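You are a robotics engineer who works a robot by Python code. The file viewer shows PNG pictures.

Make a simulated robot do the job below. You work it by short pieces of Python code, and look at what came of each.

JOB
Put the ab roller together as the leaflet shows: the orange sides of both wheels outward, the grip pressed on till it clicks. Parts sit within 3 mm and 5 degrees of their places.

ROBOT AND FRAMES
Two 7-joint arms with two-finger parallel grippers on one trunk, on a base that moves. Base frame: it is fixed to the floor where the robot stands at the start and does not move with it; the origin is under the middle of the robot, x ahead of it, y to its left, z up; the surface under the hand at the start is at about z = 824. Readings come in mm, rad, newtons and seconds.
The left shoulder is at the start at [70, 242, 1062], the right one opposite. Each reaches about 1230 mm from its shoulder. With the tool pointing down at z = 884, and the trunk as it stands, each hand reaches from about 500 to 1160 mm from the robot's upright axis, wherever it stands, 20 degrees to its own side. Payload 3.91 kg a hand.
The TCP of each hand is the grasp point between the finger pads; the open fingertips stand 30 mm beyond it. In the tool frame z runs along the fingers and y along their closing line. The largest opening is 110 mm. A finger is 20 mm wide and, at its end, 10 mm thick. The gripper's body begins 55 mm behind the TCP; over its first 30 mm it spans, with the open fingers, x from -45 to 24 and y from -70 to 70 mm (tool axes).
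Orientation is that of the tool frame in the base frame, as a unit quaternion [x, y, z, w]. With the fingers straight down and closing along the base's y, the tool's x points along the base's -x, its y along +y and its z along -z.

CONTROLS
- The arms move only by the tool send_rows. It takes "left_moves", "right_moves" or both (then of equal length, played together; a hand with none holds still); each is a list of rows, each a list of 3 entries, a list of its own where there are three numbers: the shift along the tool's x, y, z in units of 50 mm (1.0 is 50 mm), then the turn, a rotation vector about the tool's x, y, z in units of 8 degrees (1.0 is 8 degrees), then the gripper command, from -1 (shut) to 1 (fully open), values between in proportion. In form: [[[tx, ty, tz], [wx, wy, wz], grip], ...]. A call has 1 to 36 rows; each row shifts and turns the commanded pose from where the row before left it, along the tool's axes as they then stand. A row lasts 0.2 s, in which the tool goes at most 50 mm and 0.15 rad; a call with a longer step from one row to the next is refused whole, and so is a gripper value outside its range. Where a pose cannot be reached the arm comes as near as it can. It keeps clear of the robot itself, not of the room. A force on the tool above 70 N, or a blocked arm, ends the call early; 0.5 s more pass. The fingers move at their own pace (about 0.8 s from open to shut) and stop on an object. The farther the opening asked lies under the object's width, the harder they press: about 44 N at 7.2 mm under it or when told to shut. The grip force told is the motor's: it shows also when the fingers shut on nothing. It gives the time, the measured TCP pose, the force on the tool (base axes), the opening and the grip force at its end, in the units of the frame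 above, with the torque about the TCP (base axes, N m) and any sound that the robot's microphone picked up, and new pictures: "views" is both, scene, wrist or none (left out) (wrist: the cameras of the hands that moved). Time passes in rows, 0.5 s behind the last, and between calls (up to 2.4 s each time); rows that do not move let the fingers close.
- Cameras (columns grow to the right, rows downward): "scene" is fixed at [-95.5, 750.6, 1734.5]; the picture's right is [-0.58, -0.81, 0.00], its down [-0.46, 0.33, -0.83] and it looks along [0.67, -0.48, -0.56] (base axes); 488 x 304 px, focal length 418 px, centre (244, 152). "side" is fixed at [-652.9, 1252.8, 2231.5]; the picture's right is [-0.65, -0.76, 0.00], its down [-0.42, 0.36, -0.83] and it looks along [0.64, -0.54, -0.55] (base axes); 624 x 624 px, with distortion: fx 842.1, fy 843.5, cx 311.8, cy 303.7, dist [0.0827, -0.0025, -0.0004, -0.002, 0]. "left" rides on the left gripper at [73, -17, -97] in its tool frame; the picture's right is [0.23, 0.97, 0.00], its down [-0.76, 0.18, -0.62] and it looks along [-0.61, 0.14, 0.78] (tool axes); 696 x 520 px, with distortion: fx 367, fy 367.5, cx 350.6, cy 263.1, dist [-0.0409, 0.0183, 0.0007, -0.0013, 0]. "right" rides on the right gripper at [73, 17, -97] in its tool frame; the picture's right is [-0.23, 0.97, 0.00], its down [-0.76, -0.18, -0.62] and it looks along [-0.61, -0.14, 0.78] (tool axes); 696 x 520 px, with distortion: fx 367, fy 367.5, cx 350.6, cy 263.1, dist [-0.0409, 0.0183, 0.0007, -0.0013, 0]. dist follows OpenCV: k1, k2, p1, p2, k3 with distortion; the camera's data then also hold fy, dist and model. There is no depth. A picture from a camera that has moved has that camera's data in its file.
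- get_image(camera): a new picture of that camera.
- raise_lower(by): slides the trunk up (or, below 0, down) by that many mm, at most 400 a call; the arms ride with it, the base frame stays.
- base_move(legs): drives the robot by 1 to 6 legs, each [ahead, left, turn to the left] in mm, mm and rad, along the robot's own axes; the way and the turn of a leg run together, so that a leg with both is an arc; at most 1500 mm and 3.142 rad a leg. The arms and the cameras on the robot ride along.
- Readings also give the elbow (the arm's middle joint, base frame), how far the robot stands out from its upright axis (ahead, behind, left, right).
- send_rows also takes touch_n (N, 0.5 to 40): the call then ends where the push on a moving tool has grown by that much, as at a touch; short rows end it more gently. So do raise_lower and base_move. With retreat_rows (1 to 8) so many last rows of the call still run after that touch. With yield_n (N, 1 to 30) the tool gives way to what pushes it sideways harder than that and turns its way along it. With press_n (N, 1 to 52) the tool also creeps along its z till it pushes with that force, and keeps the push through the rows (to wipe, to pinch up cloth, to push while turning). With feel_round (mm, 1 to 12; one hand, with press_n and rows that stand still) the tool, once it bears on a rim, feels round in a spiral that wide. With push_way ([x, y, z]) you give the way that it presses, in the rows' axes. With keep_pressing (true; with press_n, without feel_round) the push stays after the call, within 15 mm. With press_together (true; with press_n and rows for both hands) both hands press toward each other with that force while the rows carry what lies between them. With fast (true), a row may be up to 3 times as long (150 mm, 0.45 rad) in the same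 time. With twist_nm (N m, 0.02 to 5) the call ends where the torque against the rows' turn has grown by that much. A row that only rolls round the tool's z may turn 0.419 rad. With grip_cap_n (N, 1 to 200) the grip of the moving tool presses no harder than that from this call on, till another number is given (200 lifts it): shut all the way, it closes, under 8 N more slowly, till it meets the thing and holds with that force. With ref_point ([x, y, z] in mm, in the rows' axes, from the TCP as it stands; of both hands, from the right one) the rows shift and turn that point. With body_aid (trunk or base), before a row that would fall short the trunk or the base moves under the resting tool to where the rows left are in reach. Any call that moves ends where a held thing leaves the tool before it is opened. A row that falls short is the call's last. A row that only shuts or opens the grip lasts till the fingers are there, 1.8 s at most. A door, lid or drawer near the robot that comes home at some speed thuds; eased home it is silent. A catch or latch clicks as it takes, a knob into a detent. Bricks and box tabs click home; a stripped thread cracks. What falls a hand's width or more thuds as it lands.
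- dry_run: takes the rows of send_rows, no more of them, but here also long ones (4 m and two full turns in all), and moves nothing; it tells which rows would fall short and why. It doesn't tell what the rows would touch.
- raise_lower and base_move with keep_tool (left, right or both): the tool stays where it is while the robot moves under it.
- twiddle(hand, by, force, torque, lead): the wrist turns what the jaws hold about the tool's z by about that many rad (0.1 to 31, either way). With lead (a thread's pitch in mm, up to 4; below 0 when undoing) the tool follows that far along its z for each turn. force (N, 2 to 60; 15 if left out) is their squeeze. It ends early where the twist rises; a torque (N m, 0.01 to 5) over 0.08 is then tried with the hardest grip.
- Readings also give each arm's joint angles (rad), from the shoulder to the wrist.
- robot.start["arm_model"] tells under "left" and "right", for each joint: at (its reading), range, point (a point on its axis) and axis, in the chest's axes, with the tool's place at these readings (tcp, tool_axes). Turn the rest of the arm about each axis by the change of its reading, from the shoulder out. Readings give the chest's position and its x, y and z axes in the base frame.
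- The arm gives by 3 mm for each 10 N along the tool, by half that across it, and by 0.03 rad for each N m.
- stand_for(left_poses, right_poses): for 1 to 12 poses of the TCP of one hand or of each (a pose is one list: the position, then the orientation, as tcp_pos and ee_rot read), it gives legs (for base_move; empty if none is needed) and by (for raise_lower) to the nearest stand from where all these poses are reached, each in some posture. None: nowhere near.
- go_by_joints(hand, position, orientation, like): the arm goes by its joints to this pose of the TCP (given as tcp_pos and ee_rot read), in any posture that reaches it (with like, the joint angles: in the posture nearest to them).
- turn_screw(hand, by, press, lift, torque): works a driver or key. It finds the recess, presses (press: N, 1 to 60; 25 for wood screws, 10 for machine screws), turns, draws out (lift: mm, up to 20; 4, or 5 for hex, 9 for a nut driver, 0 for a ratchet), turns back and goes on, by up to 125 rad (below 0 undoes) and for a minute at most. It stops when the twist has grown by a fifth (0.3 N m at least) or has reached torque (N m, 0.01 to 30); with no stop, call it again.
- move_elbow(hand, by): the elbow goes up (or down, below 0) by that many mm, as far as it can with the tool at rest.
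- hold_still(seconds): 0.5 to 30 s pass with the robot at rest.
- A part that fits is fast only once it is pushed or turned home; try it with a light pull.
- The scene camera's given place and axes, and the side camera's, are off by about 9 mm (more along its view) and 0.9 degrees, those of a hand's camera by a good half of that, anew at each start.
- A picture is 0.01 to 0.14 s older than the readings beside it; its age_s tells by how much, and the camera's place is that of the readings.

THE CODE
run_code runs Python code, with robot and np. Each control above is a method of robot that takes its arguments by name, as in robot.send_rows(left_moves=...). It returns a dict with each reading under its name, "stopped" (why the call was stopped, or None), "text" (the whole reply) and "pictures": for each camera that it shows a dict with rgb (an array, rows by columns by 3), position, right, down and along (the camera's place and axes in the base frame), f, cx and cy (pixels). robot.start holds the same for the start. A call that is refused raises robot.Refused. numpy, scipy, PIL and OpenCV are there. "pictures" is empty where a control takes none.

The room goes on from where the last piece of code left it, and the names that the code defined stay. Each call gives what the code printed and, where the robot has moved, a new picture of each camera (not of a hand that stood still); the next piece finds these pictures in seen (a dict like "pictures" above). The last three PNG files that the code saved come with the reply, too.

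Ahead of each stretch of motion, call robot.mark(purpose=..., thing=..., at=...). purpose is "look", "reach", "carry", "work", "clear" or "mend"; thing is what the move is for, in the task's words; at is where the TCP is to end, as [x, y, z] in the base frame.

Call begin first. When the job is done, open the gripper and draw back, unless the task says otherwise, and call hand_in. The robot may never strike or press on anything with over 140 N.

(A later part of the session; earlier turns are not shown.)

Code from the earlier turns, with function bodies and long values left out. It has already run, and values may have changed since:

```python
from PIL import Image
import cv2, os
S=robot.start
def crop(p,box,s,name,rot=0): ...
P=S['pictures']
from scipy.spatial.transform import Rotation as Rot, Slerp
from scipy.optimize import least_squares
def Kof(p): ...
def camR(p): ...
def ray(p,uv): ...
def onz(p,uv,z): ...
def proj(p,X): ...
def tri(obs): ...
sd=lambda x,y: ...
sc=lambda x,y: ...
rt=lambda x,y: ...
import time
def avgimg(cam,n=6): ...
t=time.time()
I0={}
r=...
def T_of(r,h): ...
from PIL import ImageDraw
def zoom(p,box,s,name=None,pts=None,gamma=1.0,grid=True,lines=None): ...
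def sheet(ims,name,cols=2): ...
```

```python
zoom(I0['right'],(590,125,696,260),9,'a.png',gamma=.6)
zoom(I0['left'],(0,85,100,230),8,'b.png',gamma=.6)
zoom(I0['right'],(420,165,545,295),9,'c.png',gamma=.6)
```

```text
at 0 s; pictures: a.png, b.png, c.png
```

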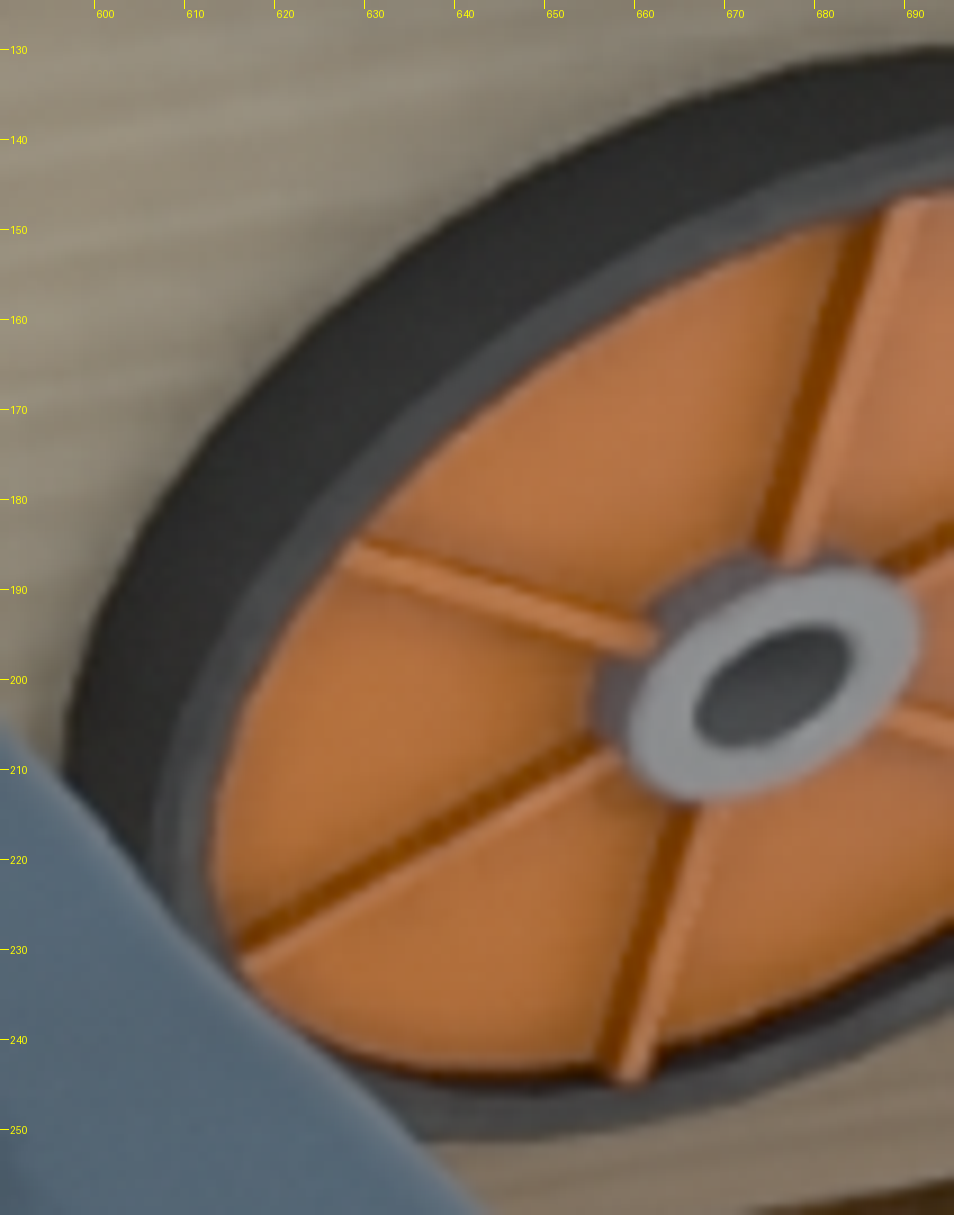

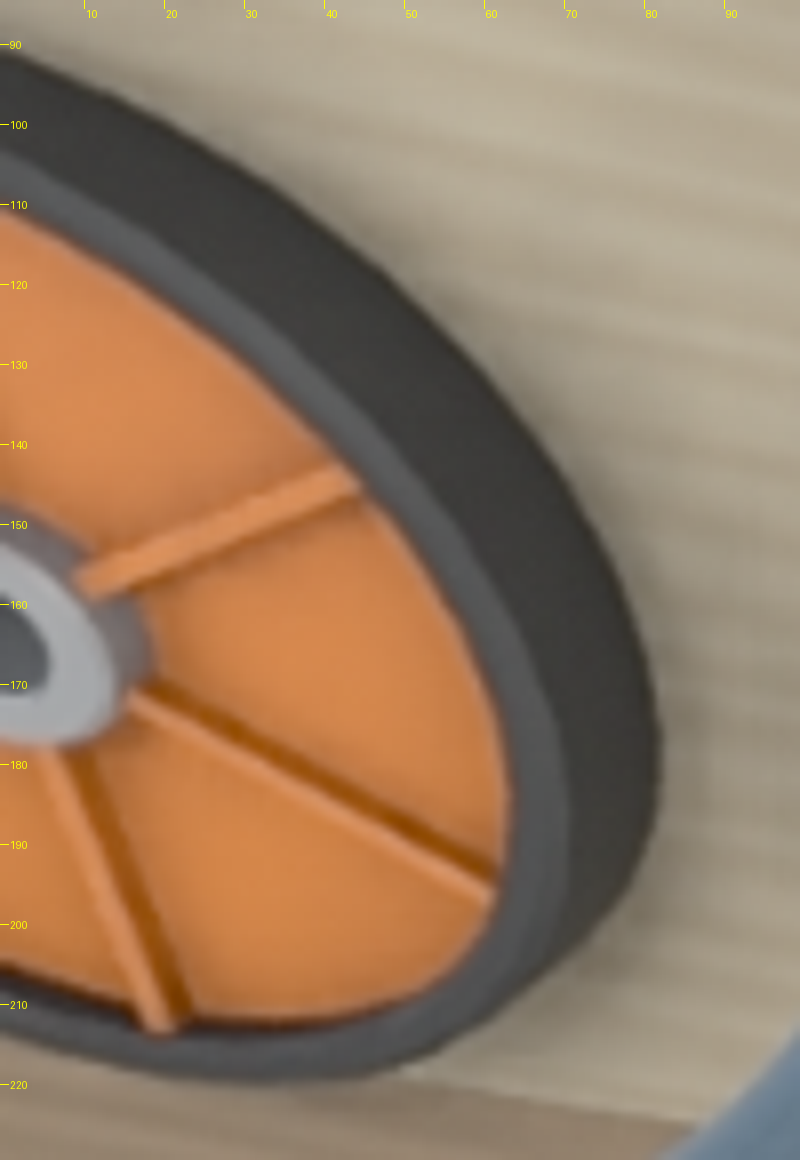

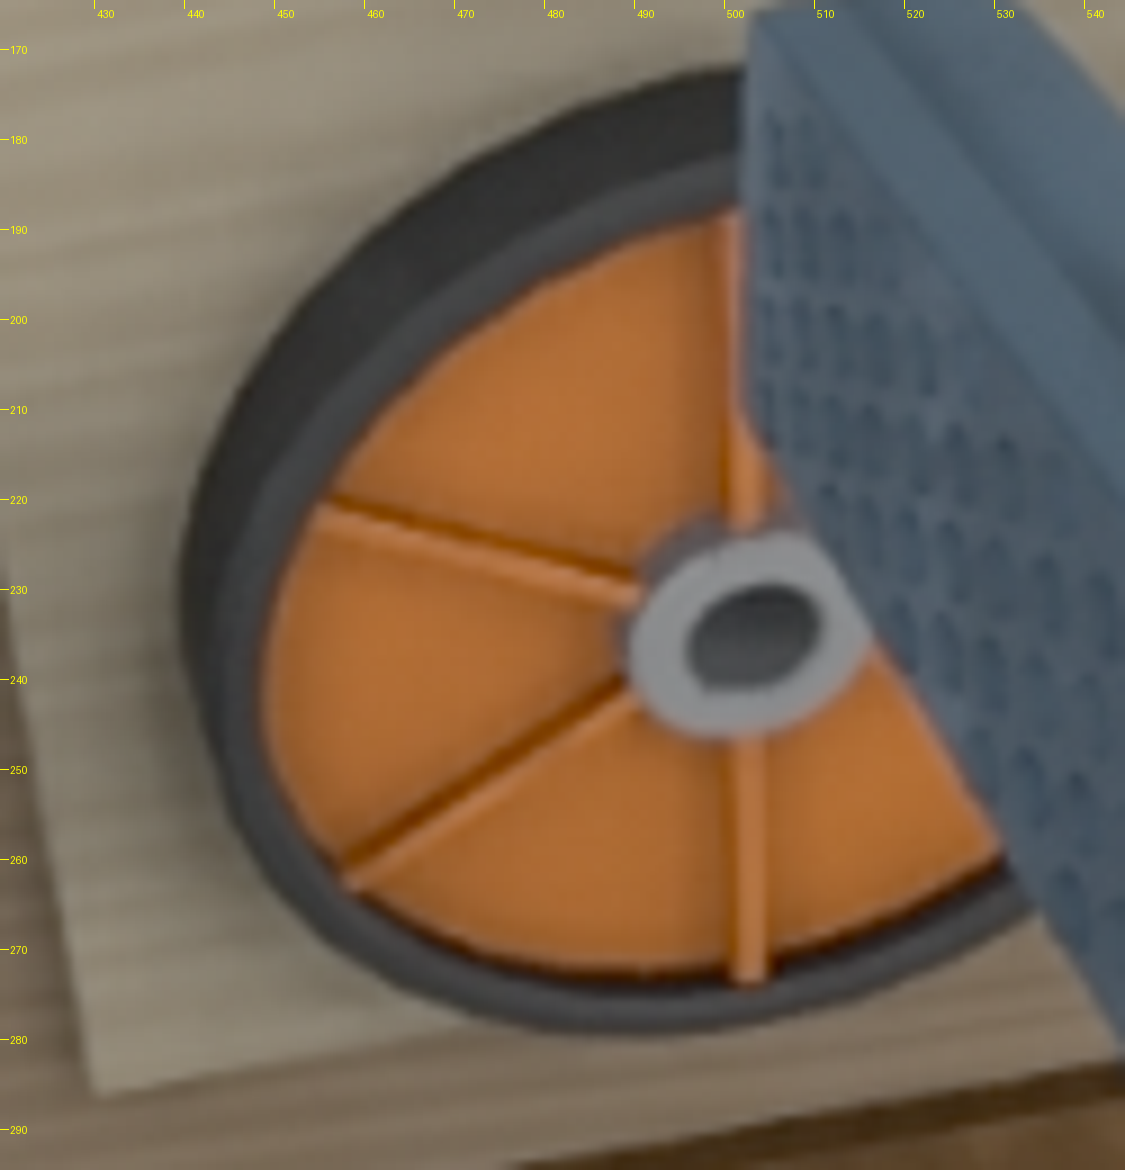

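```python
def corr(p,e):
    # e: 3 shift (camera axes, mm), 3 turn (camera axes, deg)
    q=dict(p); R=camR(p); q['position']=np.array(p['position'])+R@e[:3]
    R2=R@Rot.from_rotvec(np.radians(e[3:6])).as_matrix()
    q['right'],q['down'],q['along']=R2[:,0],R2[:,1],R2[:,2]; return q
def proj(p,X):
    K,d=Kof(p); X=np.atleast_2d(np.array(X,float))
    Xc=(X-p['position'])@camR(p)
    x=Xc[:,0]/Xc[:,2];y=Xc[:,1]/Xc[:,2];r2=x*x+y*y
    k=1+d[0]*r2+d[1]*r2*r2+d[4]*r2**3
    xd=x*k+2*d[2]*x*y+d[3]*(r2+2*x*x); yd=y*k+d[2]*(r2+2*y*y)+2*d[3]*x*y
    return np.c_[K[0,0]*xd+K[0,2],K[1,1]*yd+K[1,2]]
def basis(n):
    n=np.array(n,float);n/=np.linalg.norm(n)
    a=np.array([1.,0,0]) if abs(n[0])<.8 else np.array([0,1.,0])
    a=a-n*(a@n);a/=np.linalg.norm(a);return a,np.cross(n,a),n
def circ(c,r,n=(0,0,1),N=180,a0=0,a1=360):
    a,b,n=basis(n);t=np.radians(np.linspace(a0,a1,N))
    return np.array(c,float)+r*(np.outer(np.cos(t),a)+np.outer(np.sin(t),b))
def dcurve(uv,pts):
    pts=np.atleast_2d(np.array(pts,float));m=(uv[1:]+uv[:-1])/2;t=uv[1:]-uv[:-1];t/=np.linalg.norm(t,axis=1)[:,None]+1e-12
    i=np.argmin(((pts[:,None]-m[None])**2).sum(2),1);d=pts-m[i]
    return d[:,0]*t[i,1]-d[:,1]*t[i,0]
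def fit(x0,fun,**kw):
    keys=list(x0);sz=[np.size(x0[k]) for k in keys]
    def un(v):
        o={};i=0
        for k,s in zip(keys,sz):
            o[k]=v[i:i+s] if np.ndim(x0[k]) else v[i]; i+=s
        return o
    v0=np.concatenate([np.ravel(np.array(x0[k],float)) for k in keys])
    r=least_squares(lambda v:np.concatenate([np.ravel(a) for a in fun(un(v))]),v0,**kw)
    C=np.linalg.pinv(r.jac.T@r.jac)
    return un(r.x),un(np.sqrt(np.diag(C))),r
sd=lambda x,y:(170+x/6-.5,295+y/6-.5)
sc=lambda x,y:(135+x/6-.5,140+y/6-.5)
rt=lambda x,y:(400+x/4-.5,y/4-.5)
lt=lambda x,y:(x/4-.5,y/4-.5)
za=lambda x,y:(590+x/9-.5,125+y/9-.5)
zb=lambda x,y:(x/8-.5,85+y/8-.5)
zc=lambda x,y:(420+x/9-.5,165+y/9-.5)
M=lambda f,l:np.array([f(*a) for a in l])
E0=[('right','wL','ri','zt',M(za,[(940,192),(800,230),(650,295),(500,392),(400,487),(280,635),(225,760)])),
('right','wL','ro','zt',M(za,[(900,140),(700,215),(500,340),(300,535),(180,720),(500,1140),(700,1108),(900,1028)])),
('right','wL','ro','zb',M(za,[(900,48),(700,92),(500,188),(300,343),(150,518),(75,680)])),
('right','wL','ri','zw',M(za,[(500,1070),(750,1020),(900,950)])),
('right','wL','rh','zh',M(za,[(920,635),(840,566),(720,598),(629,730),(700,800),(830,760)])),
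('right','wL','rb','zh',M(za,[(851,658),(810,623),(695,708),(735,749)])),
('right','wL','rh','zw',M(za,[(700,567),(587,700)])),
('right','wR','ri','zt',M(zc,[(700,214),(560,275),(420,380),(290,570),(262,700)])),
('right','wR','ro','zt',M(zc,[(700,163),(500,255),(350,385),(400,975),(620,1033),(850,1000),(1000,930)])),
('right','wR','ro','zb',M(zc,[(700,70),(520,130),(350,252),(230,420),(183,580)])),
('right','wR','ri','zw',M(zc,[(500,950),(620,970),(850,930),(960,877)])),
('right','wR','rh','zh',M(zc,[(780,531),(690,558),(629,650),(720,740),(830,700)])),
('right','wR','rb','zh',M(zc,[(821,630),(770,584),(686,650),(730,693)])),
('left','wR','ri','zt',M(zb,[(20,220),(160,306),(280,412),(420,555),(490,690),(511,800),(470,940)])),
('left','wR','ro','zt',M(zb,[(20,160),(200,272),(400,460),(530,670),(570,820),(500,1005),(400,1068),(260,1083),(100,1050)])),
('left','wR','ro','zb',M(zb,[(20,60),(200,142),(400,288),(560,470),(645,650),(660,760),(620,890)])),
('left','wR','ri','zw',M(zb,[(40,972),(260,1018),(340,1012)])),
('left','wR','rh','zh',M(zb,[(10,543),(80,605),(117,695),(60,745)])),
('left','wR','rb','zh',M(zb,[(10,600),(50,665),(20,697)])),
('left','wR','rh','zw',M(zb,[(40,513),(153,650)])),
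('left','wL','ri','zt',M(lt,[(650,547),(540,582),(488,680),(790,580),(880,652),(945,800)])),
('left','wL','ro','zb',M(lt,[(680,490),(560,517),(830,537),(930,632),(988,760)])),
('left','wL','ro','zt',M(lt,[(780,981),(900,945),(447,690)])),
('side','wR','ro','zb',M(sd,[(540,358),(420,325),(660,322)])),
('side','wR','ro','zt',M(sd,[(540,119),(372,220),(709,220)])),
('side','wL','ro','zb',M(sd,[(170,556),(300,515)])),
('side','wL','ro','zt',M(sd,[(190,294),(354,400)])),
('scene','wR','ro','zb',M(sc,[(570,264),(470,237),(665,235)])),
('scene','wR','ro','zt',M(sc,[(565,77),(434,160),(700,160)])),
('scene','wL','ro','zb',M(sc,[(250,412),(150,385),(360,375)])),
('scene','wL','ro','zt',M(sc,[(260,197),(108,300),(399,285)])),
]
PT0={'mFR':[('right',(430.0,286.2)),('side',sd(583,102)),('scene',sc(617,65))],
'mFL':[('left',lt(1057,1009)),('scene',sc(12,308))],
'mNR':[('side',sd(1183,492)),('scene',sc(1075,414))],
'mNL':[('scene',sc(410,785))],
'ribR':[('right',(502.9,273.6)),('left',(19.5,213.5))],
'ribL':[('right',(659.5,244.8)),('left',(183.7,238.8))],
'leafA':[('right',(366.0,181.5)),('side',sd(944,240)),('scene',sc(890,190))],
'leafB':[('right',(92.3,246.5)),('side',(280+1015/7-.5,190+648/7-.5)),('scene',(245+927/8-.5,55+640/8-.5))],
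'leafC':[('right',(393.5,287)),('side',sd(683,72)),('scene',sc(696,46))],
}
FT={'left':[(197.3,162.0),(199.0,205.5),(468.3,218.5),(451.2,254.5)],'right':[(222.7,222.4),(241.5,257.5),(503.0,165.8),(501.7,210.5)]}
def toolcam(h):
    s=-1 if h=='left' else 1
    q=dict(I0[h]); q['position']=np.array([73.,17.*s,-97.]);q['right']=np.array([-0.2272*s,0.9738,0]);q['down']=np.array([-0.7628,-0.178*s,-0.6217]);q['along']=np.array([-0.6054,-0.1413*s,0.7833]);return q
x0=dict(left=np.zeros(6),right=np.zeros(6),side=np.zeros(6),scene=np.zeros(6),wL=np.array([906.,318]),wR=np.array([911.,110]),ri=72.,ro=80.,rh=17.,rb=9.,zt=856.,zb=826.,zw=850.,zh=860.,fx=10.,fy=55.,fz=30.,
 mFR=np.array([1007,9,826.]),mFL=np.array([1007,410,826.]),mNR=np.array([600,0,826.]),mNL=np.array([590,410,826.]),ribR=np.array([980,110,856.]),ribL=np.array([980,318,856.]),leafA=np.array([800,-50,826.]),leafB=np.array([800,-400,826.]),leafC=np.array([1000,-50,826.]))
def f0(x):
    C={c:corr(I0[c],x[c]) for c in I0};res=[]
    for c,w,r,z,pts in E0:
        res.append(dcurve(proj(C[c],circ([*x[w],x[z]],x[r])),pts)/0.4)
    for k,l in PT0.items():
        for c,uv in l: res.append((proj(C[c],x[k])[0]-uv)/0.5)
    for c,uv,w in [('side',sd(541,214),'wR'),('scene',sc(567,150),'wR'),('side',sd(174,396),'wL'),('scene',sc(254,282),'wL')]:
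        res.append((proj(C[c],[*x[w],x['zh']])[0]-uv)/0.4)
    for k in ['mFR','mFL','mNR','mNL']: res.append((x[k][2]-x['mFR'][2])/0.3)
    res.append((x['mFR'][2]-825)/2); res.append((x['zb']-x['mFR'][2]-1)/2)
    for h in FT:
        pts=[[a*x['fx'],b*x['fy'],x['fz']] for b in(-1,1) for a in (1,-1)]
        res.append((proj(corr(toolcam(h),x[h]),pts)-FT[h])/0.8)
        res.append(x[h]/[3,3,4,.4,.4,.4])
    res+= [(x['fx']-10)/1,(x['fy']-55)/.3,(x['fz']-30)/.5]
    for c in ['side','scene']: res.append(x[c]/[6,6,10,.7,.7,.7])
    return res
X0,SD0,r=fit(x0,f0,loss='soft_l1')
print(r.cost,len(r.fun))
for k in X0: print(k,np.round(X0[k],2),np.round(SD0[k],2))
```

```text
64.06100256255526 236
left [ 6.6   1.02 -4.52  0.1  -0.13  0.09] [0.45 0.66 1.01 0.21 0.14 0.1 ]
right [-1.97 -1.83  0.72 -0.07 -0.65 -0.42] [0.4  0.58 0.95 0.17 0.13 0.1 ]
side [-0.75 -0.73 -1.02  0.07  0.33 -0.09] [5.54 5.61 7.31 0.13 0.13 0.23]
scene [ 1.36  6.78  1.37  0.09 -0.47 -0.85] [5.02 7.21 4.48 0.27 0.19 0.24]
wL [907.71 314.29] [1.56 0.66]
wR [914.45 105.07] [1.56 0.62]
ri 70.54 0.29
ro 78.83 0.28
rh 18.24 0.18
rb 9.67 0.19
zt 857.19 1.74
zb 833.01 1.83
zw 850.88 1.83
zh 859.15 1.77
fx 9.5 0.15
fy 54.91 0.3
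fz 30.07 0.5
mFR [1014.26    3.44  826.46] [2.48 1.12 2.04]
mFL [1000.22  421.86  826.46] [2.48 1.14 2.06]
mNR [597.16 -11.19 826.46] [2.77 2.86 2.06]
mNL [581.75 406.79 826.46] [2.79 2.38 2.06]
ribR [985.44 106.96 856.36] [2.02 0.86 2.06]
ribL [979.31 316.72 856.07] [1.96 0.8  2.05]
leafA [817.01 -59.91 821.36] [2.06 1.18 3.19]
leafB [ 826.5  -481.14  825.31] [3.82 7.12 6.78]
leafC [1006.5   -53.84  823.23] [3.03 1.37 2.94]
at 0 s; pictures: none, as the robot has not moved
```

```python
C0={c:corr(I0[c],X0[c]) for c in I0}
def wheelpts(x,w):
    return np.vstack([circ([*x[w],x[z]],x[r],N=n) for r,z,n in [('ri','zt',60),('ro','zt',60),('ro','zb',60),('ri','zw',60),('rh','zh',24),('rb','zh',16),('rh','zw',24)]])
W=np.vstack([wheelpts(X0,'wL'),wheelpts(X0,'wR')])
zoom(I0['right'],(470,50,696,160),6,'a.png',gamma=.55)
zoom(I0['left'],(0,10,245,110),6,'b.png',gamma=.55)
zoom(I0['side'],(175,305,345,415),8,'c.png',gamma=.6,pts=proj(C0['side'],W))
```

```text
at 0 s; pictures: a.png, b.png, c.png
```

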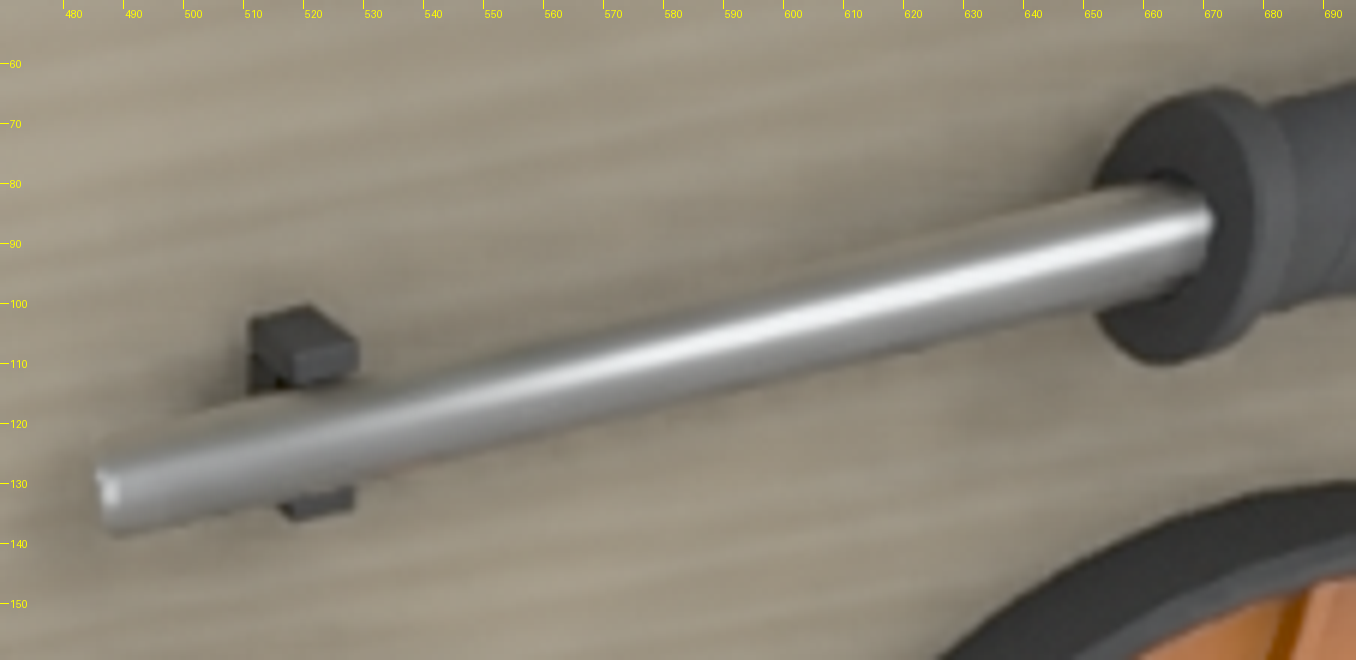

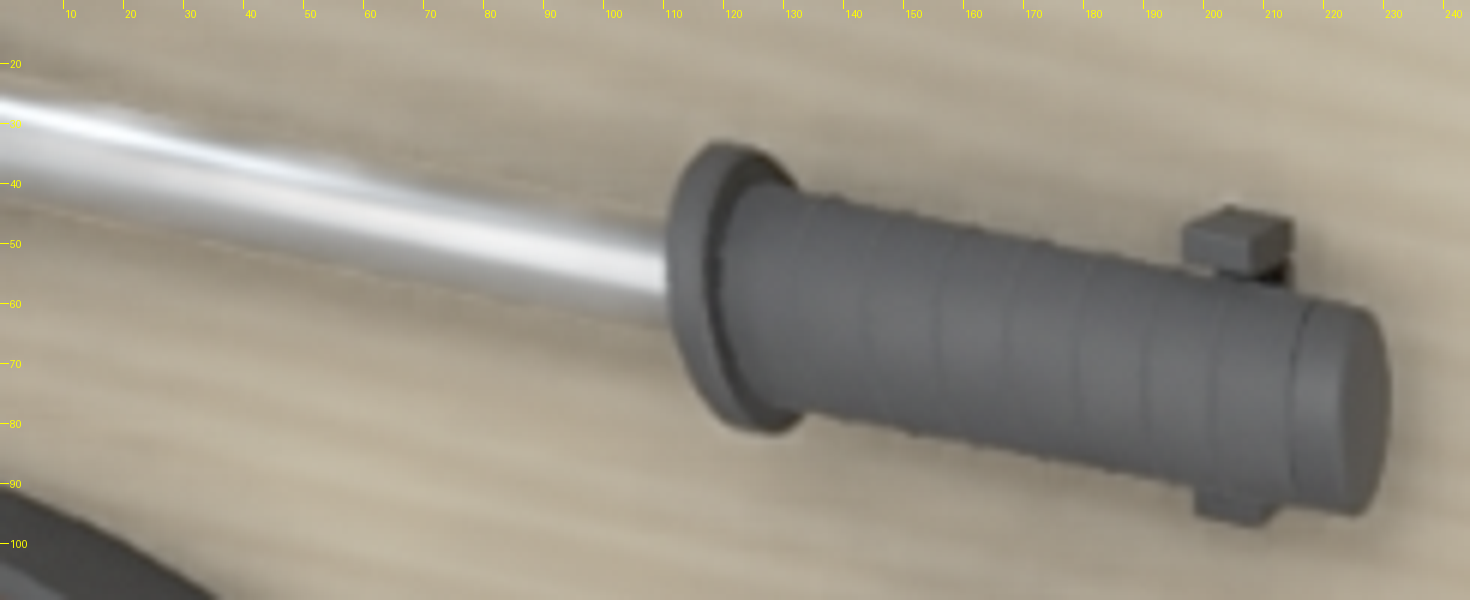

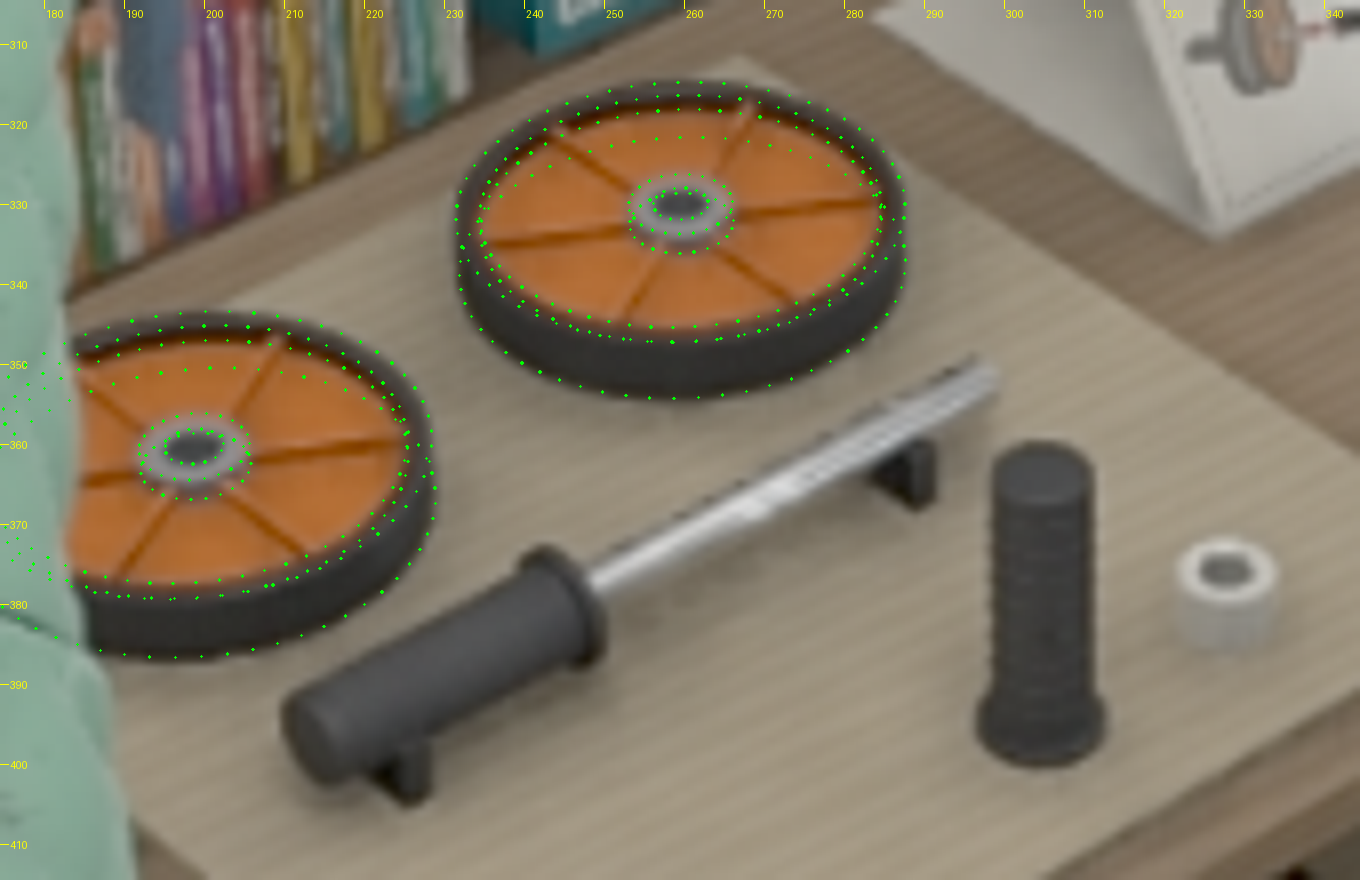

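```python
ya=lambda x,y:(470+x/6-.5,50+y/6-.5)
yb=lambda x,y:(x/6-.5,10+y/6-.5)
yc=lambda x,y:(175+x/8-.5,305+y/8-.5)
def dcyl(p,pts,c,n,r):
    # silhouette residual in px
    out=[];n=np.array(n,float);n/=np.linalg.norm(n)
    for uv in pts:
        o,v=ray(p,uv);m=np.cross(v,n);m/=np.linalg.norm(m)
        t=np.linalg.lstsq(np.c_[v,-n],np.array(c)-o,rcond=None)[0][0]
        out.append((abs((np.array(c)-o)@m)-r)*p['f']/t)
    return np.array(out)
def f1(x):
    res=f0(x);C={c:corr(I0[c],x[c]) for c in I0}
    n=np.array([x['ad'][0],-1,x['ad'][1]]);n/=np.linalg.norm(n);F=x['F']
    e=lambda c,s,r,pts:res.append(dcurve(proj(C[c],circ(F+n*s,r,n)),pts)/.5)
    e('right',0,x['rf'],M(ya,[(1100,175),(1150,112),(1200,90),(1254,200),(1220,320),(1150,364),(1105,325)]))
    e('left',0,x['rf'],M(yb,[(667,260),(685,175),(685,360),(740,430)]))
    e('left',-x['tf'],x['rf'],M(yb,[(706,260),(780,165),(795,420)]))
    e('left',-x['Lg'],x['rg'],M(yb,[(1391,400),(1338,420),(1380,330),(1378,480)]))
    e('right',x['Lr'],x['rr'],M(ya,[(96,480),(103,520)]))
    e('side',-x['Lg'],x['rg'],M(yc,[(282,720),(300,765)]))
    e('side',0,x['rf'],M(yc,[(605,630),(560,552)]))
    res.append(dcyl(C['left'],M(yb,[(870,203),(1150,264),(1330,299),(870,422),(1150,478),(1330,511)]),F,n,x['rg'])/.5)
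    res.append(dcyl(C['right'],M(ya,[(1330,88),(1330,299)]),F,n,x['rg'])/.5)
    res.append(dcyl(C['right'],M(ya,[(1060,194),(1060,316),(600,424),(200,518),(200,412)]),F,n,x['rr'])/.7)
    res.append(dcyl(C['side'],M(yc,[(400,635),(480,708)]),F,n,x['rg'])/.5)
    res.append(x['ad'][1]/0.01)
    zm=x['mFR'][2]
    for c,uv in [('side',yc(1042,473)),('scene',sc(762,343))]: res.append((proj(C[c],[*x['G'],x['Gt']])[0]-uv)/.5)
    for c,uv in [('side',yc(1041,723)),('scene',sc(756,495))]: res.append((proj(C[c],[*x['G'],zm+3])[0]-uv)/.5)
    for c,uv in [('side',yc(1227,571)),('scene',sc(878,401))]: res.append((proj(C[c],x['Sp'])[0]-uv)/.4)
    res.append(dcurve(proj(C['right'],circ(x['Sp'],x['rs'])),M(rt,[(340,53),(405,10),(283,10),(380,38)]))/.5)
    res.append(dcurve(proj(C['side'],circ(x['Sp'],x['rs'])),M(yc,[(1176,573),(1278,573),(1227,537)]))/.5)
    res.append(dcurve(proj(C['side'],circ([*x['Sp'][:2],x['zs']],x['rs'])),M(yc,[(1227,650)]))/.5)
    return res
x1=dict(X0,ad=np.zeros(2),F=np.array([765.,265,856]),rf=22.,tf=6.,Lg=110.,rg=17.,Lr=180.,rr=8.,G=np.array([645.,168]),Gt=936.,Sp=np.array([645.,88,850]),rs=16.,zs=826.)
X1,SD1,r=fit(x1,f1,loss='soft_l1')
print(r.cost,len(r.fun))
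for k in X1: print(k,np.round(X1[k],3),np.round(SD1[k],2))
print(X1['ad'].tolist())
C0={c:corr(I0[c],X1[c]) for c in I0}
print('table', onz(C0['left'],lt(1135,1100),824), onz(C0['left'],lt(1265,10),824), onz(C0['side'],(490,312),824), onz(C0['side'],(365,392),824), onz(C0['scene'],(415,160),824))
print('leaflet top', tri([(C0['side'],(280+82/7,190+318/7)),(C0['scene'],(245+110/8,55+277/8))]))
print('Vblock', onz(C0['left'],yb(1220,255),852),onz(C0['left'],yb(1230,520),852), onz(C0['right'],ya(325,360),852),onz(C0['right'],ya(325,510),852))
```

```text
98.74024025509486 296
left [ 6.65  0.9  -4.53  0.05 -0.14  0.09] [0.44 0.64 1.01 0.2  0.14 0.1 ]
right [-1.95 -1.93  0.75 -0.11 -0.66 -0.41] [0.39 0.57 0.96 0.16 0.12 0.09]
side [-1.23 -1.56  0.82  0.06  0.34 -0.09] [5.1  5.42 6.5  0.13 0.13 0.21]
scene [ 1.23  4.99  1.52  0.04 -0.47 -0.88] [4.32 5.58 4.08 0.22 0.17 0.21]
wL [907.96 314.18] [1.51 0.61]
wR [914.64 104.99] [1.53 0.58]
ri 70.565 0.28
ro 78.85 0.27
rh 18.24 0.18
rb 9.665 0.19
zt 857.292 1.74
zb 833.136 1.82
zw 850.99 1.82
zh 859.253 1.77
fx 9.5 0.16
fy 54.903 0.31
fz 30.077 0.5
mFR [1014.51    3.34  826.59] [2.45 1.09 2.07]
mFL [1000.51  421.8   826.59] [2.46 1.12 2.09]
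mNR [597.74 -11.46 826.59] [2.59 2.76 2.1 ]
mNL [582.24 406.43 826.59] [2.58 2.19 2.1 ]
ribR [985.65 106.85 856.5 ] [1.98 0.81 2.05]
ribL [979.61 316.63 856.16] [1.9  0.76 2.04]
leafA [817.11 -59.94 821.67] [2.02 1.16 3.11]
leafB [ 826.26 -480.51  826.03] [3.77 7.   6.63]
leafC [1006.82  -53.96  823.25] [3.   1.34 2.95]
ad [0.03 0.  ] [0.   0.01]
F [765.55 265.79 855.03] [1.18 0.55 1.55]
rf 20.661 0.29
tf 5.408 0.61
Lg 108.638 1.16
rg 16.613 0.24
Lr 179.13 0.61
rr 9.36 0.47
G [642.55 167.48] [2.34 2.03]
Gt 931.267 2.6
Sp [642.43  88.67 853.04] [1.23 0.72 1.93]
rs 16.45 0.58
zs 832.506 2.59
[0.029643042710917174, 0.0006245557178773415]
table [1040.73  455.17  824.  ] [679.52 445.68 824.  ] [ 587.09 -506.75  824.  ] [555.7   34.73 824.  ] [ 586.48 -516.09  824.  ]
leaflet top (array([ 935.41,  -31.85, 1104.86]), [array([ 0.12, -0.07]), array([-0.1 ,  0.05])])
Vblock [743.59 344.25 852.  ] [786.26 345.51 852.  ] [757.18 125.85 852.  ] [785.19 127.15 852.  ]
at 0 s; pictures: none, as the robot has not moved
```

```python
p,R=T_of(S,'right')
tc=toolcam('right');Rc=camR(tc)
def boxpts(lo,hi,n=8):
    o=[]
    for ax in range(3):
        b,c=[i for i in range(3) if i!=ax]
        for u in (lo[b],hi[b]):
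            for v in (lo[c],hi[c]):
                for t in np.linspace(lo[ax],hi[ax],n):
                    q=np.zeros(3);q[ax]=t;q[b]=u;q[c]=v;o.append(q)
    return np.array(o)
cam=tc['position']+boxpts([-21,-21,-25],[21,21,0],5)@Rc.T
body=boxpts([-45,-70,-85],[24,70,-55],6)
pts=p+R.apply(np.vstack([cam,body,[[0,0,-190],[0,55,30],[0,-55,30]]]))
sheet([zoom(C0['side'],(325,160,395,280),9,gamma=.55,pts=proj(C0['side'],pts)),zoom(C0['scene'],(280,15,350,125),9,gamma=.55,pts=proj(C0['scene'],pts))],'a.png')

def toolR(az,tilt):
    # camera side up/forward; tool z leans by tilt from straight down toward azimuth az
    a,t=np.radians([az,tilt]);h=np.array([np.cos(a),np.sin(a),0]);Z=np.array([0,0,1.])
    z=h*np.sin(t)-Z*np.cos(t);x=h*np.cos(t)+Z*np.sin(t)
    return Rot.from_matrix(np.c_[x,np.cross(z,x),z])
def Rxz(x,z):
    z=np.array(z,float);z/=np.linalg.norm(z);x=np.array(x,float);x=x-z*(x@z);x/=np.linalg.norm(x)
    return Rot.from_matrix(np.c_[x,np.cross(z,x),z])
def rows_from(p0,R0,poses):
    rows=[]
    for p,R,g in poses:
        rows.append([(R0.inv().apply(p-p0)/50).tolist(),(np.degrees((R0.inv()*R).as_rotvec())/8).tolist(),float(np.clip(g/55-1,-1,1))]);p0,R0=p,R
    return rows
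def path(wps,n=None,vmax=42,wmax=0.135,smooth=0.12,ease=True):
    # wps: [(p,R,opening)], first is the start. Corners are rounded.
    P_=np.array([w[0] for w in wps],float);G=np.array([w[2] for w in wps],float);Rs=Rot.concatenate([w[1] for w in wps])
    L=[max(np.linalg.norm(P_[i+1]-P_[i])/vmax,(Rs[i].inv()*Rs[i+1]).magnitude()/wmax,1e-3) for i in range(len(wps)-1)]
    s=np.r_[0,np.cumsum(L)];tot=s[-1];s/=tot
    if n is None: n=int(np.ceil(tot))+(2 if ease else 0)
    w=np.ones(n)
    if ease and n>=4: w[0]=w[-1]=.35;w[1]=w[-2]=.75
    u=np.cumsum(w)/w.sum();sl=Slerp(s,Rs);out=[]
    for t in u:
        t=min(t,1.);h=min(smooth,t,1-t);tt=np.clip(t+np.linspace(-h,h,9),0,1)
        out.append((np.array([np.interp(tt,s,P_[:,k]).mean() for k in range(3)]),sl(tt).mean(),float(np.interp(t,s,G))))
    return out
CMD={h:[*T_of(S,h),110.] for h in ['left','right']}
AM=S['arm_model']
def fk(h,q,rd=S):
    m=AM[h];Rm=np.eye(3);t=np.zeros(3);pts=[]
    for i in range(7):
        a=Rm@m['axis'][i];c=Rm@m['point'][i]+t;pts.append(c)
        Q=Rot.from_rotvec(a/np.linalg.norm(a)*(q[i]-m['at'][i])).as_matrix();Rm=Q@Rm;t=Q@(t-c)+c
    Cx=np.array(rd['chest axes']).T;c0=np.array(rd['chest position'])
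    return c0+Cx@(Rm@m['tcp']+t),Rot.from_matrix(Cx@Rm@np.array(m['tool_axes']).T),c0+np.array(pts)@Cx.T
print(fk('right',S['right_joint angles'])[0],fk('left',S['left_joint angles'])[0])
for mid in (90,-90):
    ps=path([CMD['right'],(np.array([750,30,1080.]),toolR(mid,30),80),(np.array([850,105,940.]),toolR(1.5,58),60)])
    r=robot.dry_run(right_moves=rows_from(*CMD['right'][:2],ps));print(mid,len(ps),r)
```

```text
[ 672.57  -41.73 1168.18] [ 721.91  484.13 1170.68]
90 27 {'stopped': None, 'text': 'every row is in reach', 'every row is in reach': '', 'pictures': {}}
-90 27 {'stopped': None, 'text': 'right hand would fall short: row 11, 12, 13, 14, 15, 16, 17, 18, 19, 20, 21, 22, 23, 24, 25, 26, 27 (row 11: joint 6, 7 at its end (1 is at the shoulder); short by 11.0 mm and 0.14 rad; another posture of the arm reaches the last pose; with body_aid the robot looks for a place from which the rows are in reach)', 'right hand would fall short': 'row 11, 12, 13, 14, 15, 16, 17, 18, 19, 20, 21, 22, 23, 24, 25, 26, 27 (row 11: joint 6, 7 at its end (1 is at the shoulder); short by 11.0 mm and 0.14 rad; another posture of the arm reaches the last pose; with body_aid the robot looks for a place from which the rows are in reach)', 'pictures': {}}
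at 0 s; pictures: scene, side, a.png
```

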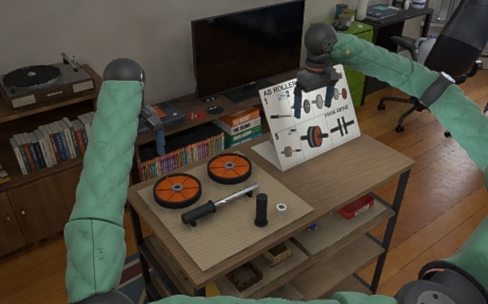

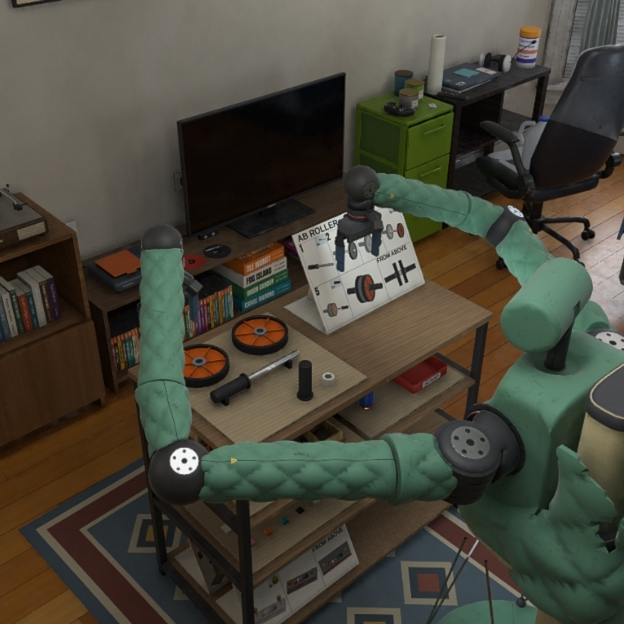

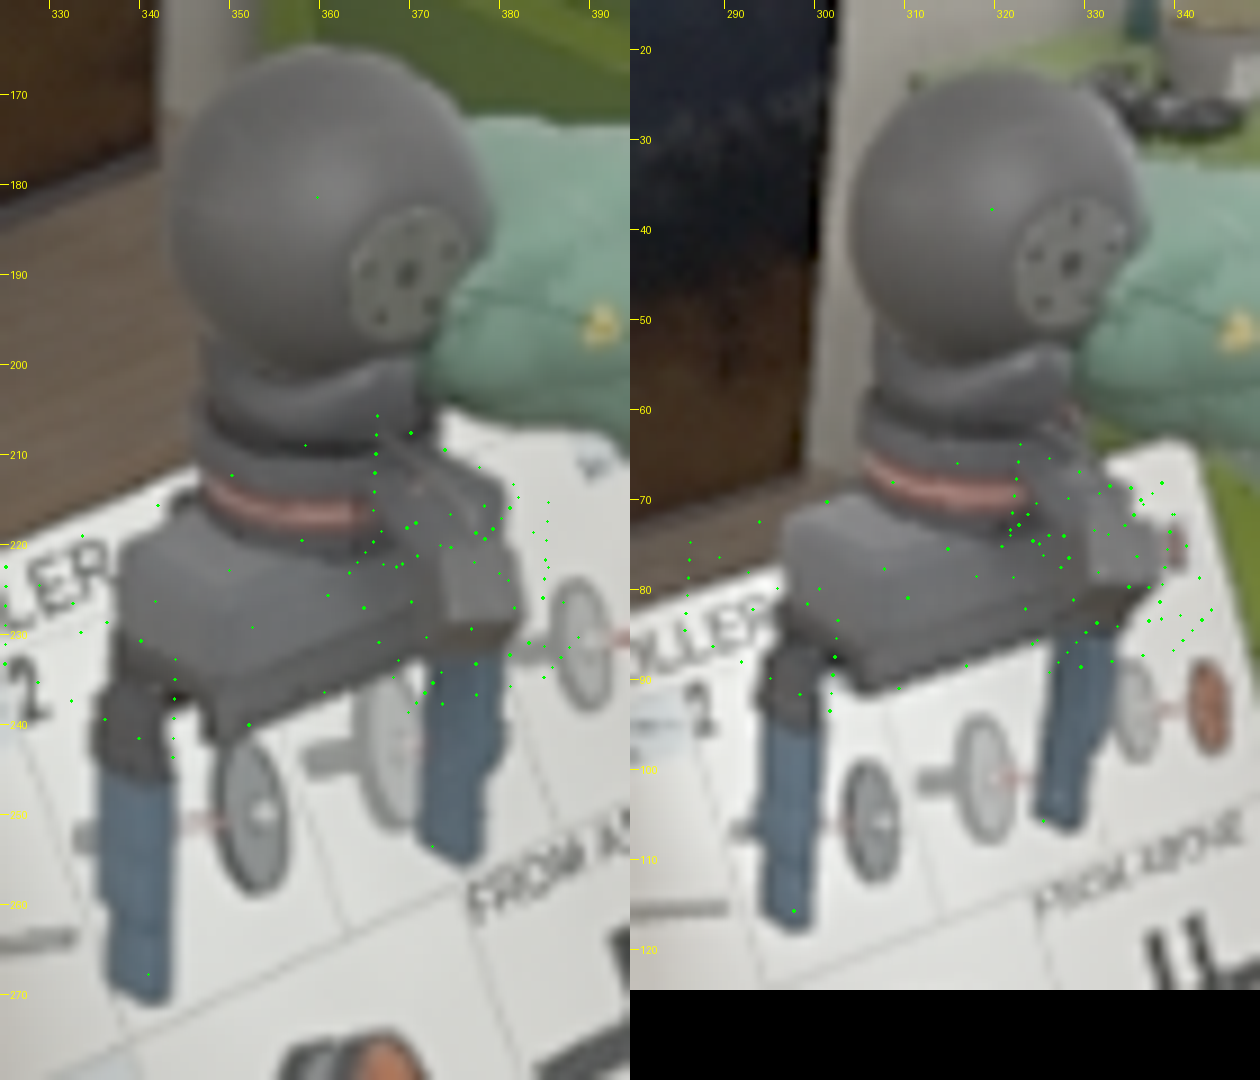

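```python
LOG=[]
def show(r,hs=('left','right')):
    print('t',r.get('time'),'stopped:',r['stopped'])
    for h in hs:
        if h+'_tcp_pos' not in r: continue
        p,R=T_of(r,h)
        print(h,'p',p,'dp',p-CMD[h][0],'dR',np.degrees((R*CMD[h][1].inv()).as_rotvec()),'F',r.get(h+'_ft_force'),'T',r.get(h+'_torque'),'w',r.get(h+'_gripper_width'),r.get(h+'_grasp_force'))
        print('   q',r.get(h+'_joint angles'),'elbow',r.get(h+'_elbow'))
    known=('left_','right_','time','trunk','robot x','stands','chest')
    print('   ',[l for l in r['text'].split('\n') if not l.startswith(known)], r.get('chest position'))
def go(left=None,right=None,dry=False,quiet=False,**kw):
    a={}
    if left is not None: a['left_moves']=rows_from(*CMD['left'][:2],left)
    if right is not None: a['right_moves']=rows_from(*CMD['right'][:2],right)
    d=robot.dry_run(**a)
    if dry or 'every row is in reach' not in d['text']:
        print('DRY',{k:len(v) for k,v in a.items()},d['text']); return None
    r=robot.send_rows(**a,**kw)
    global LAST; LAST=r; LOG.append(r)
    for h,ps in (('left',left),('right',right)):
        if ps is not None: CMD[h]=[np.array(ps[-1][0]),ps[-1][1],ps[-1][2]]
    if not quiet: show(r)
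    return r
nA=np.array([0.0296,-1,0]);nA/=np.linalg.norm(nA)
gA=X1['F']-nA*32
RL=Rxz(nA,[0,0,-1])
robot.mark(purpose='reach',thing='axle with its fixed grip',at=[gA[0],gA[1],867])
ps=path([CMD['left'],(np.array([gA[0],gA[1]+10,990]),RL,66),(np.array([gA[0],gA[1],935]),RL,62)])
r=go(left=ps)
```

```text
t 4.2 stopped: None
left p [765.5 295.3 936.5] dp [ 0.89 -2.48  1.5 ] dR [-0.    0.16 -0.24] F [-0.6, 0.5, -0.1] T [-0.02, 0.02, -0.02] w 62.0 0.0
   q [1.709, 0.946, -1.623, 1.838, 1.658, -1.606, 2.487] elbow [411.3, 663.9, 1105.9]
right p [ 682.6  -40.5 1166. ] dp [ 0.  -0.3  0. ] dR [0. 0. 0.] F [0.2, -0.5, -0.1] T [0.02, 0.01, 0.0] w 109.9 0.1
   q [1.695, 0.506, -1.141, 1.817, -1.335, 2.011, -1.756] elbow [557.2, -475.3, 1135.3]
    ["left joints allow a turn about the tool's z of: [5.411, -0.524]"] [9.7, 1.8, 1065.6]
at 4 s; pictures: scene, left, side
```

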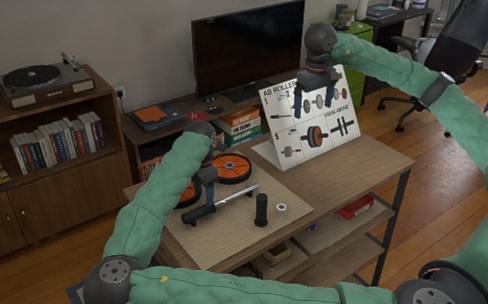

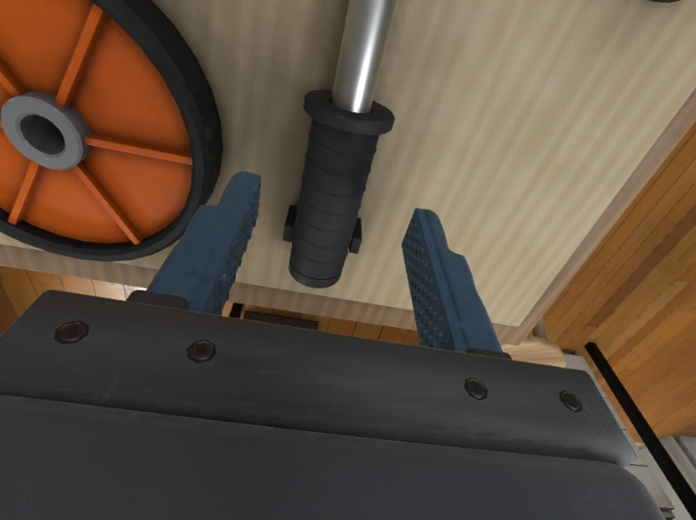

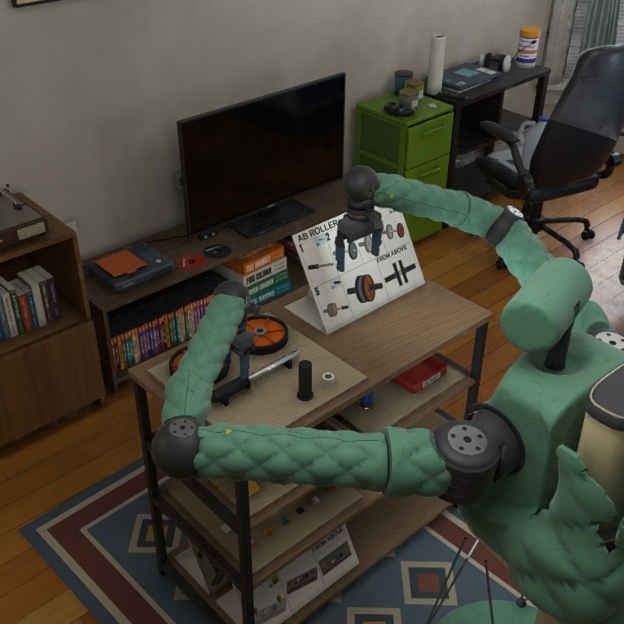

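```python
L1,_=avgimg('left',4)
def campose(p,h):
    tc=toolcam(h);Rt=Rot.from_matrix(camR(p)@camR(tc).T);return p['position']-Rt.apply(tc['position']),Rt
print(campose(L1,'left')[0],campose(I0['left'],'left')[0],campose(I0['right'],'right')[0], I0['right']['position'])
p,R=T_of(LAST,'left');print(R.inv().apply(L1['position']-p))
R1,_=avgimg('right',2);p,R=T_of(LAST,'right');print(R.inv().apply(R1['position']-p),R1['position'])
print(cv2.phaseCorrelate(I0['right']['flt'][0:150,400:696].mean(2),R1['flt'][0:150,400:696].mean(2)))
def axpts(x):
    n=np.array([x['ad'][0],-1,x['ad'][1]]);n/=np.linalg.norm(n);F=x['F']
    return np.vstack([circ(F+n*s,r,n,N=30) for s,r in [(0,x['rf']),(-x['tf'],x['rf']),(-x['Lg'],x['rg']),(0,x['rr']),(30,x['rr']),(x['Lr'],x['rr'])]])
c=corr(L1,X1['left'])
zoom(L1,(0,0,240,270),5,'a.png',gamma=.55,pts=proj(c,wheelpts(X1,'wL')))
zoom(L1,(220,0,460,300),4,'b.png',gamma=.55,pts=proj(c,axpts(X1)))
```

```text
[763.07 295.21 935.05] [ 729.4  486.3 1165.3] [ 680.41  -39.65 1166.44] [ 607.5  -22.6 1263.5]
[ 73.3  -14.57 -95.34]
[ 75.39  17.51 -97.33] [ 607.6  -22.8 1263.6]
((0.5541948005674158, 0.15651439482178375), 0.9531812509744808)
at 4 s; pictures: a.png, b.png
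```

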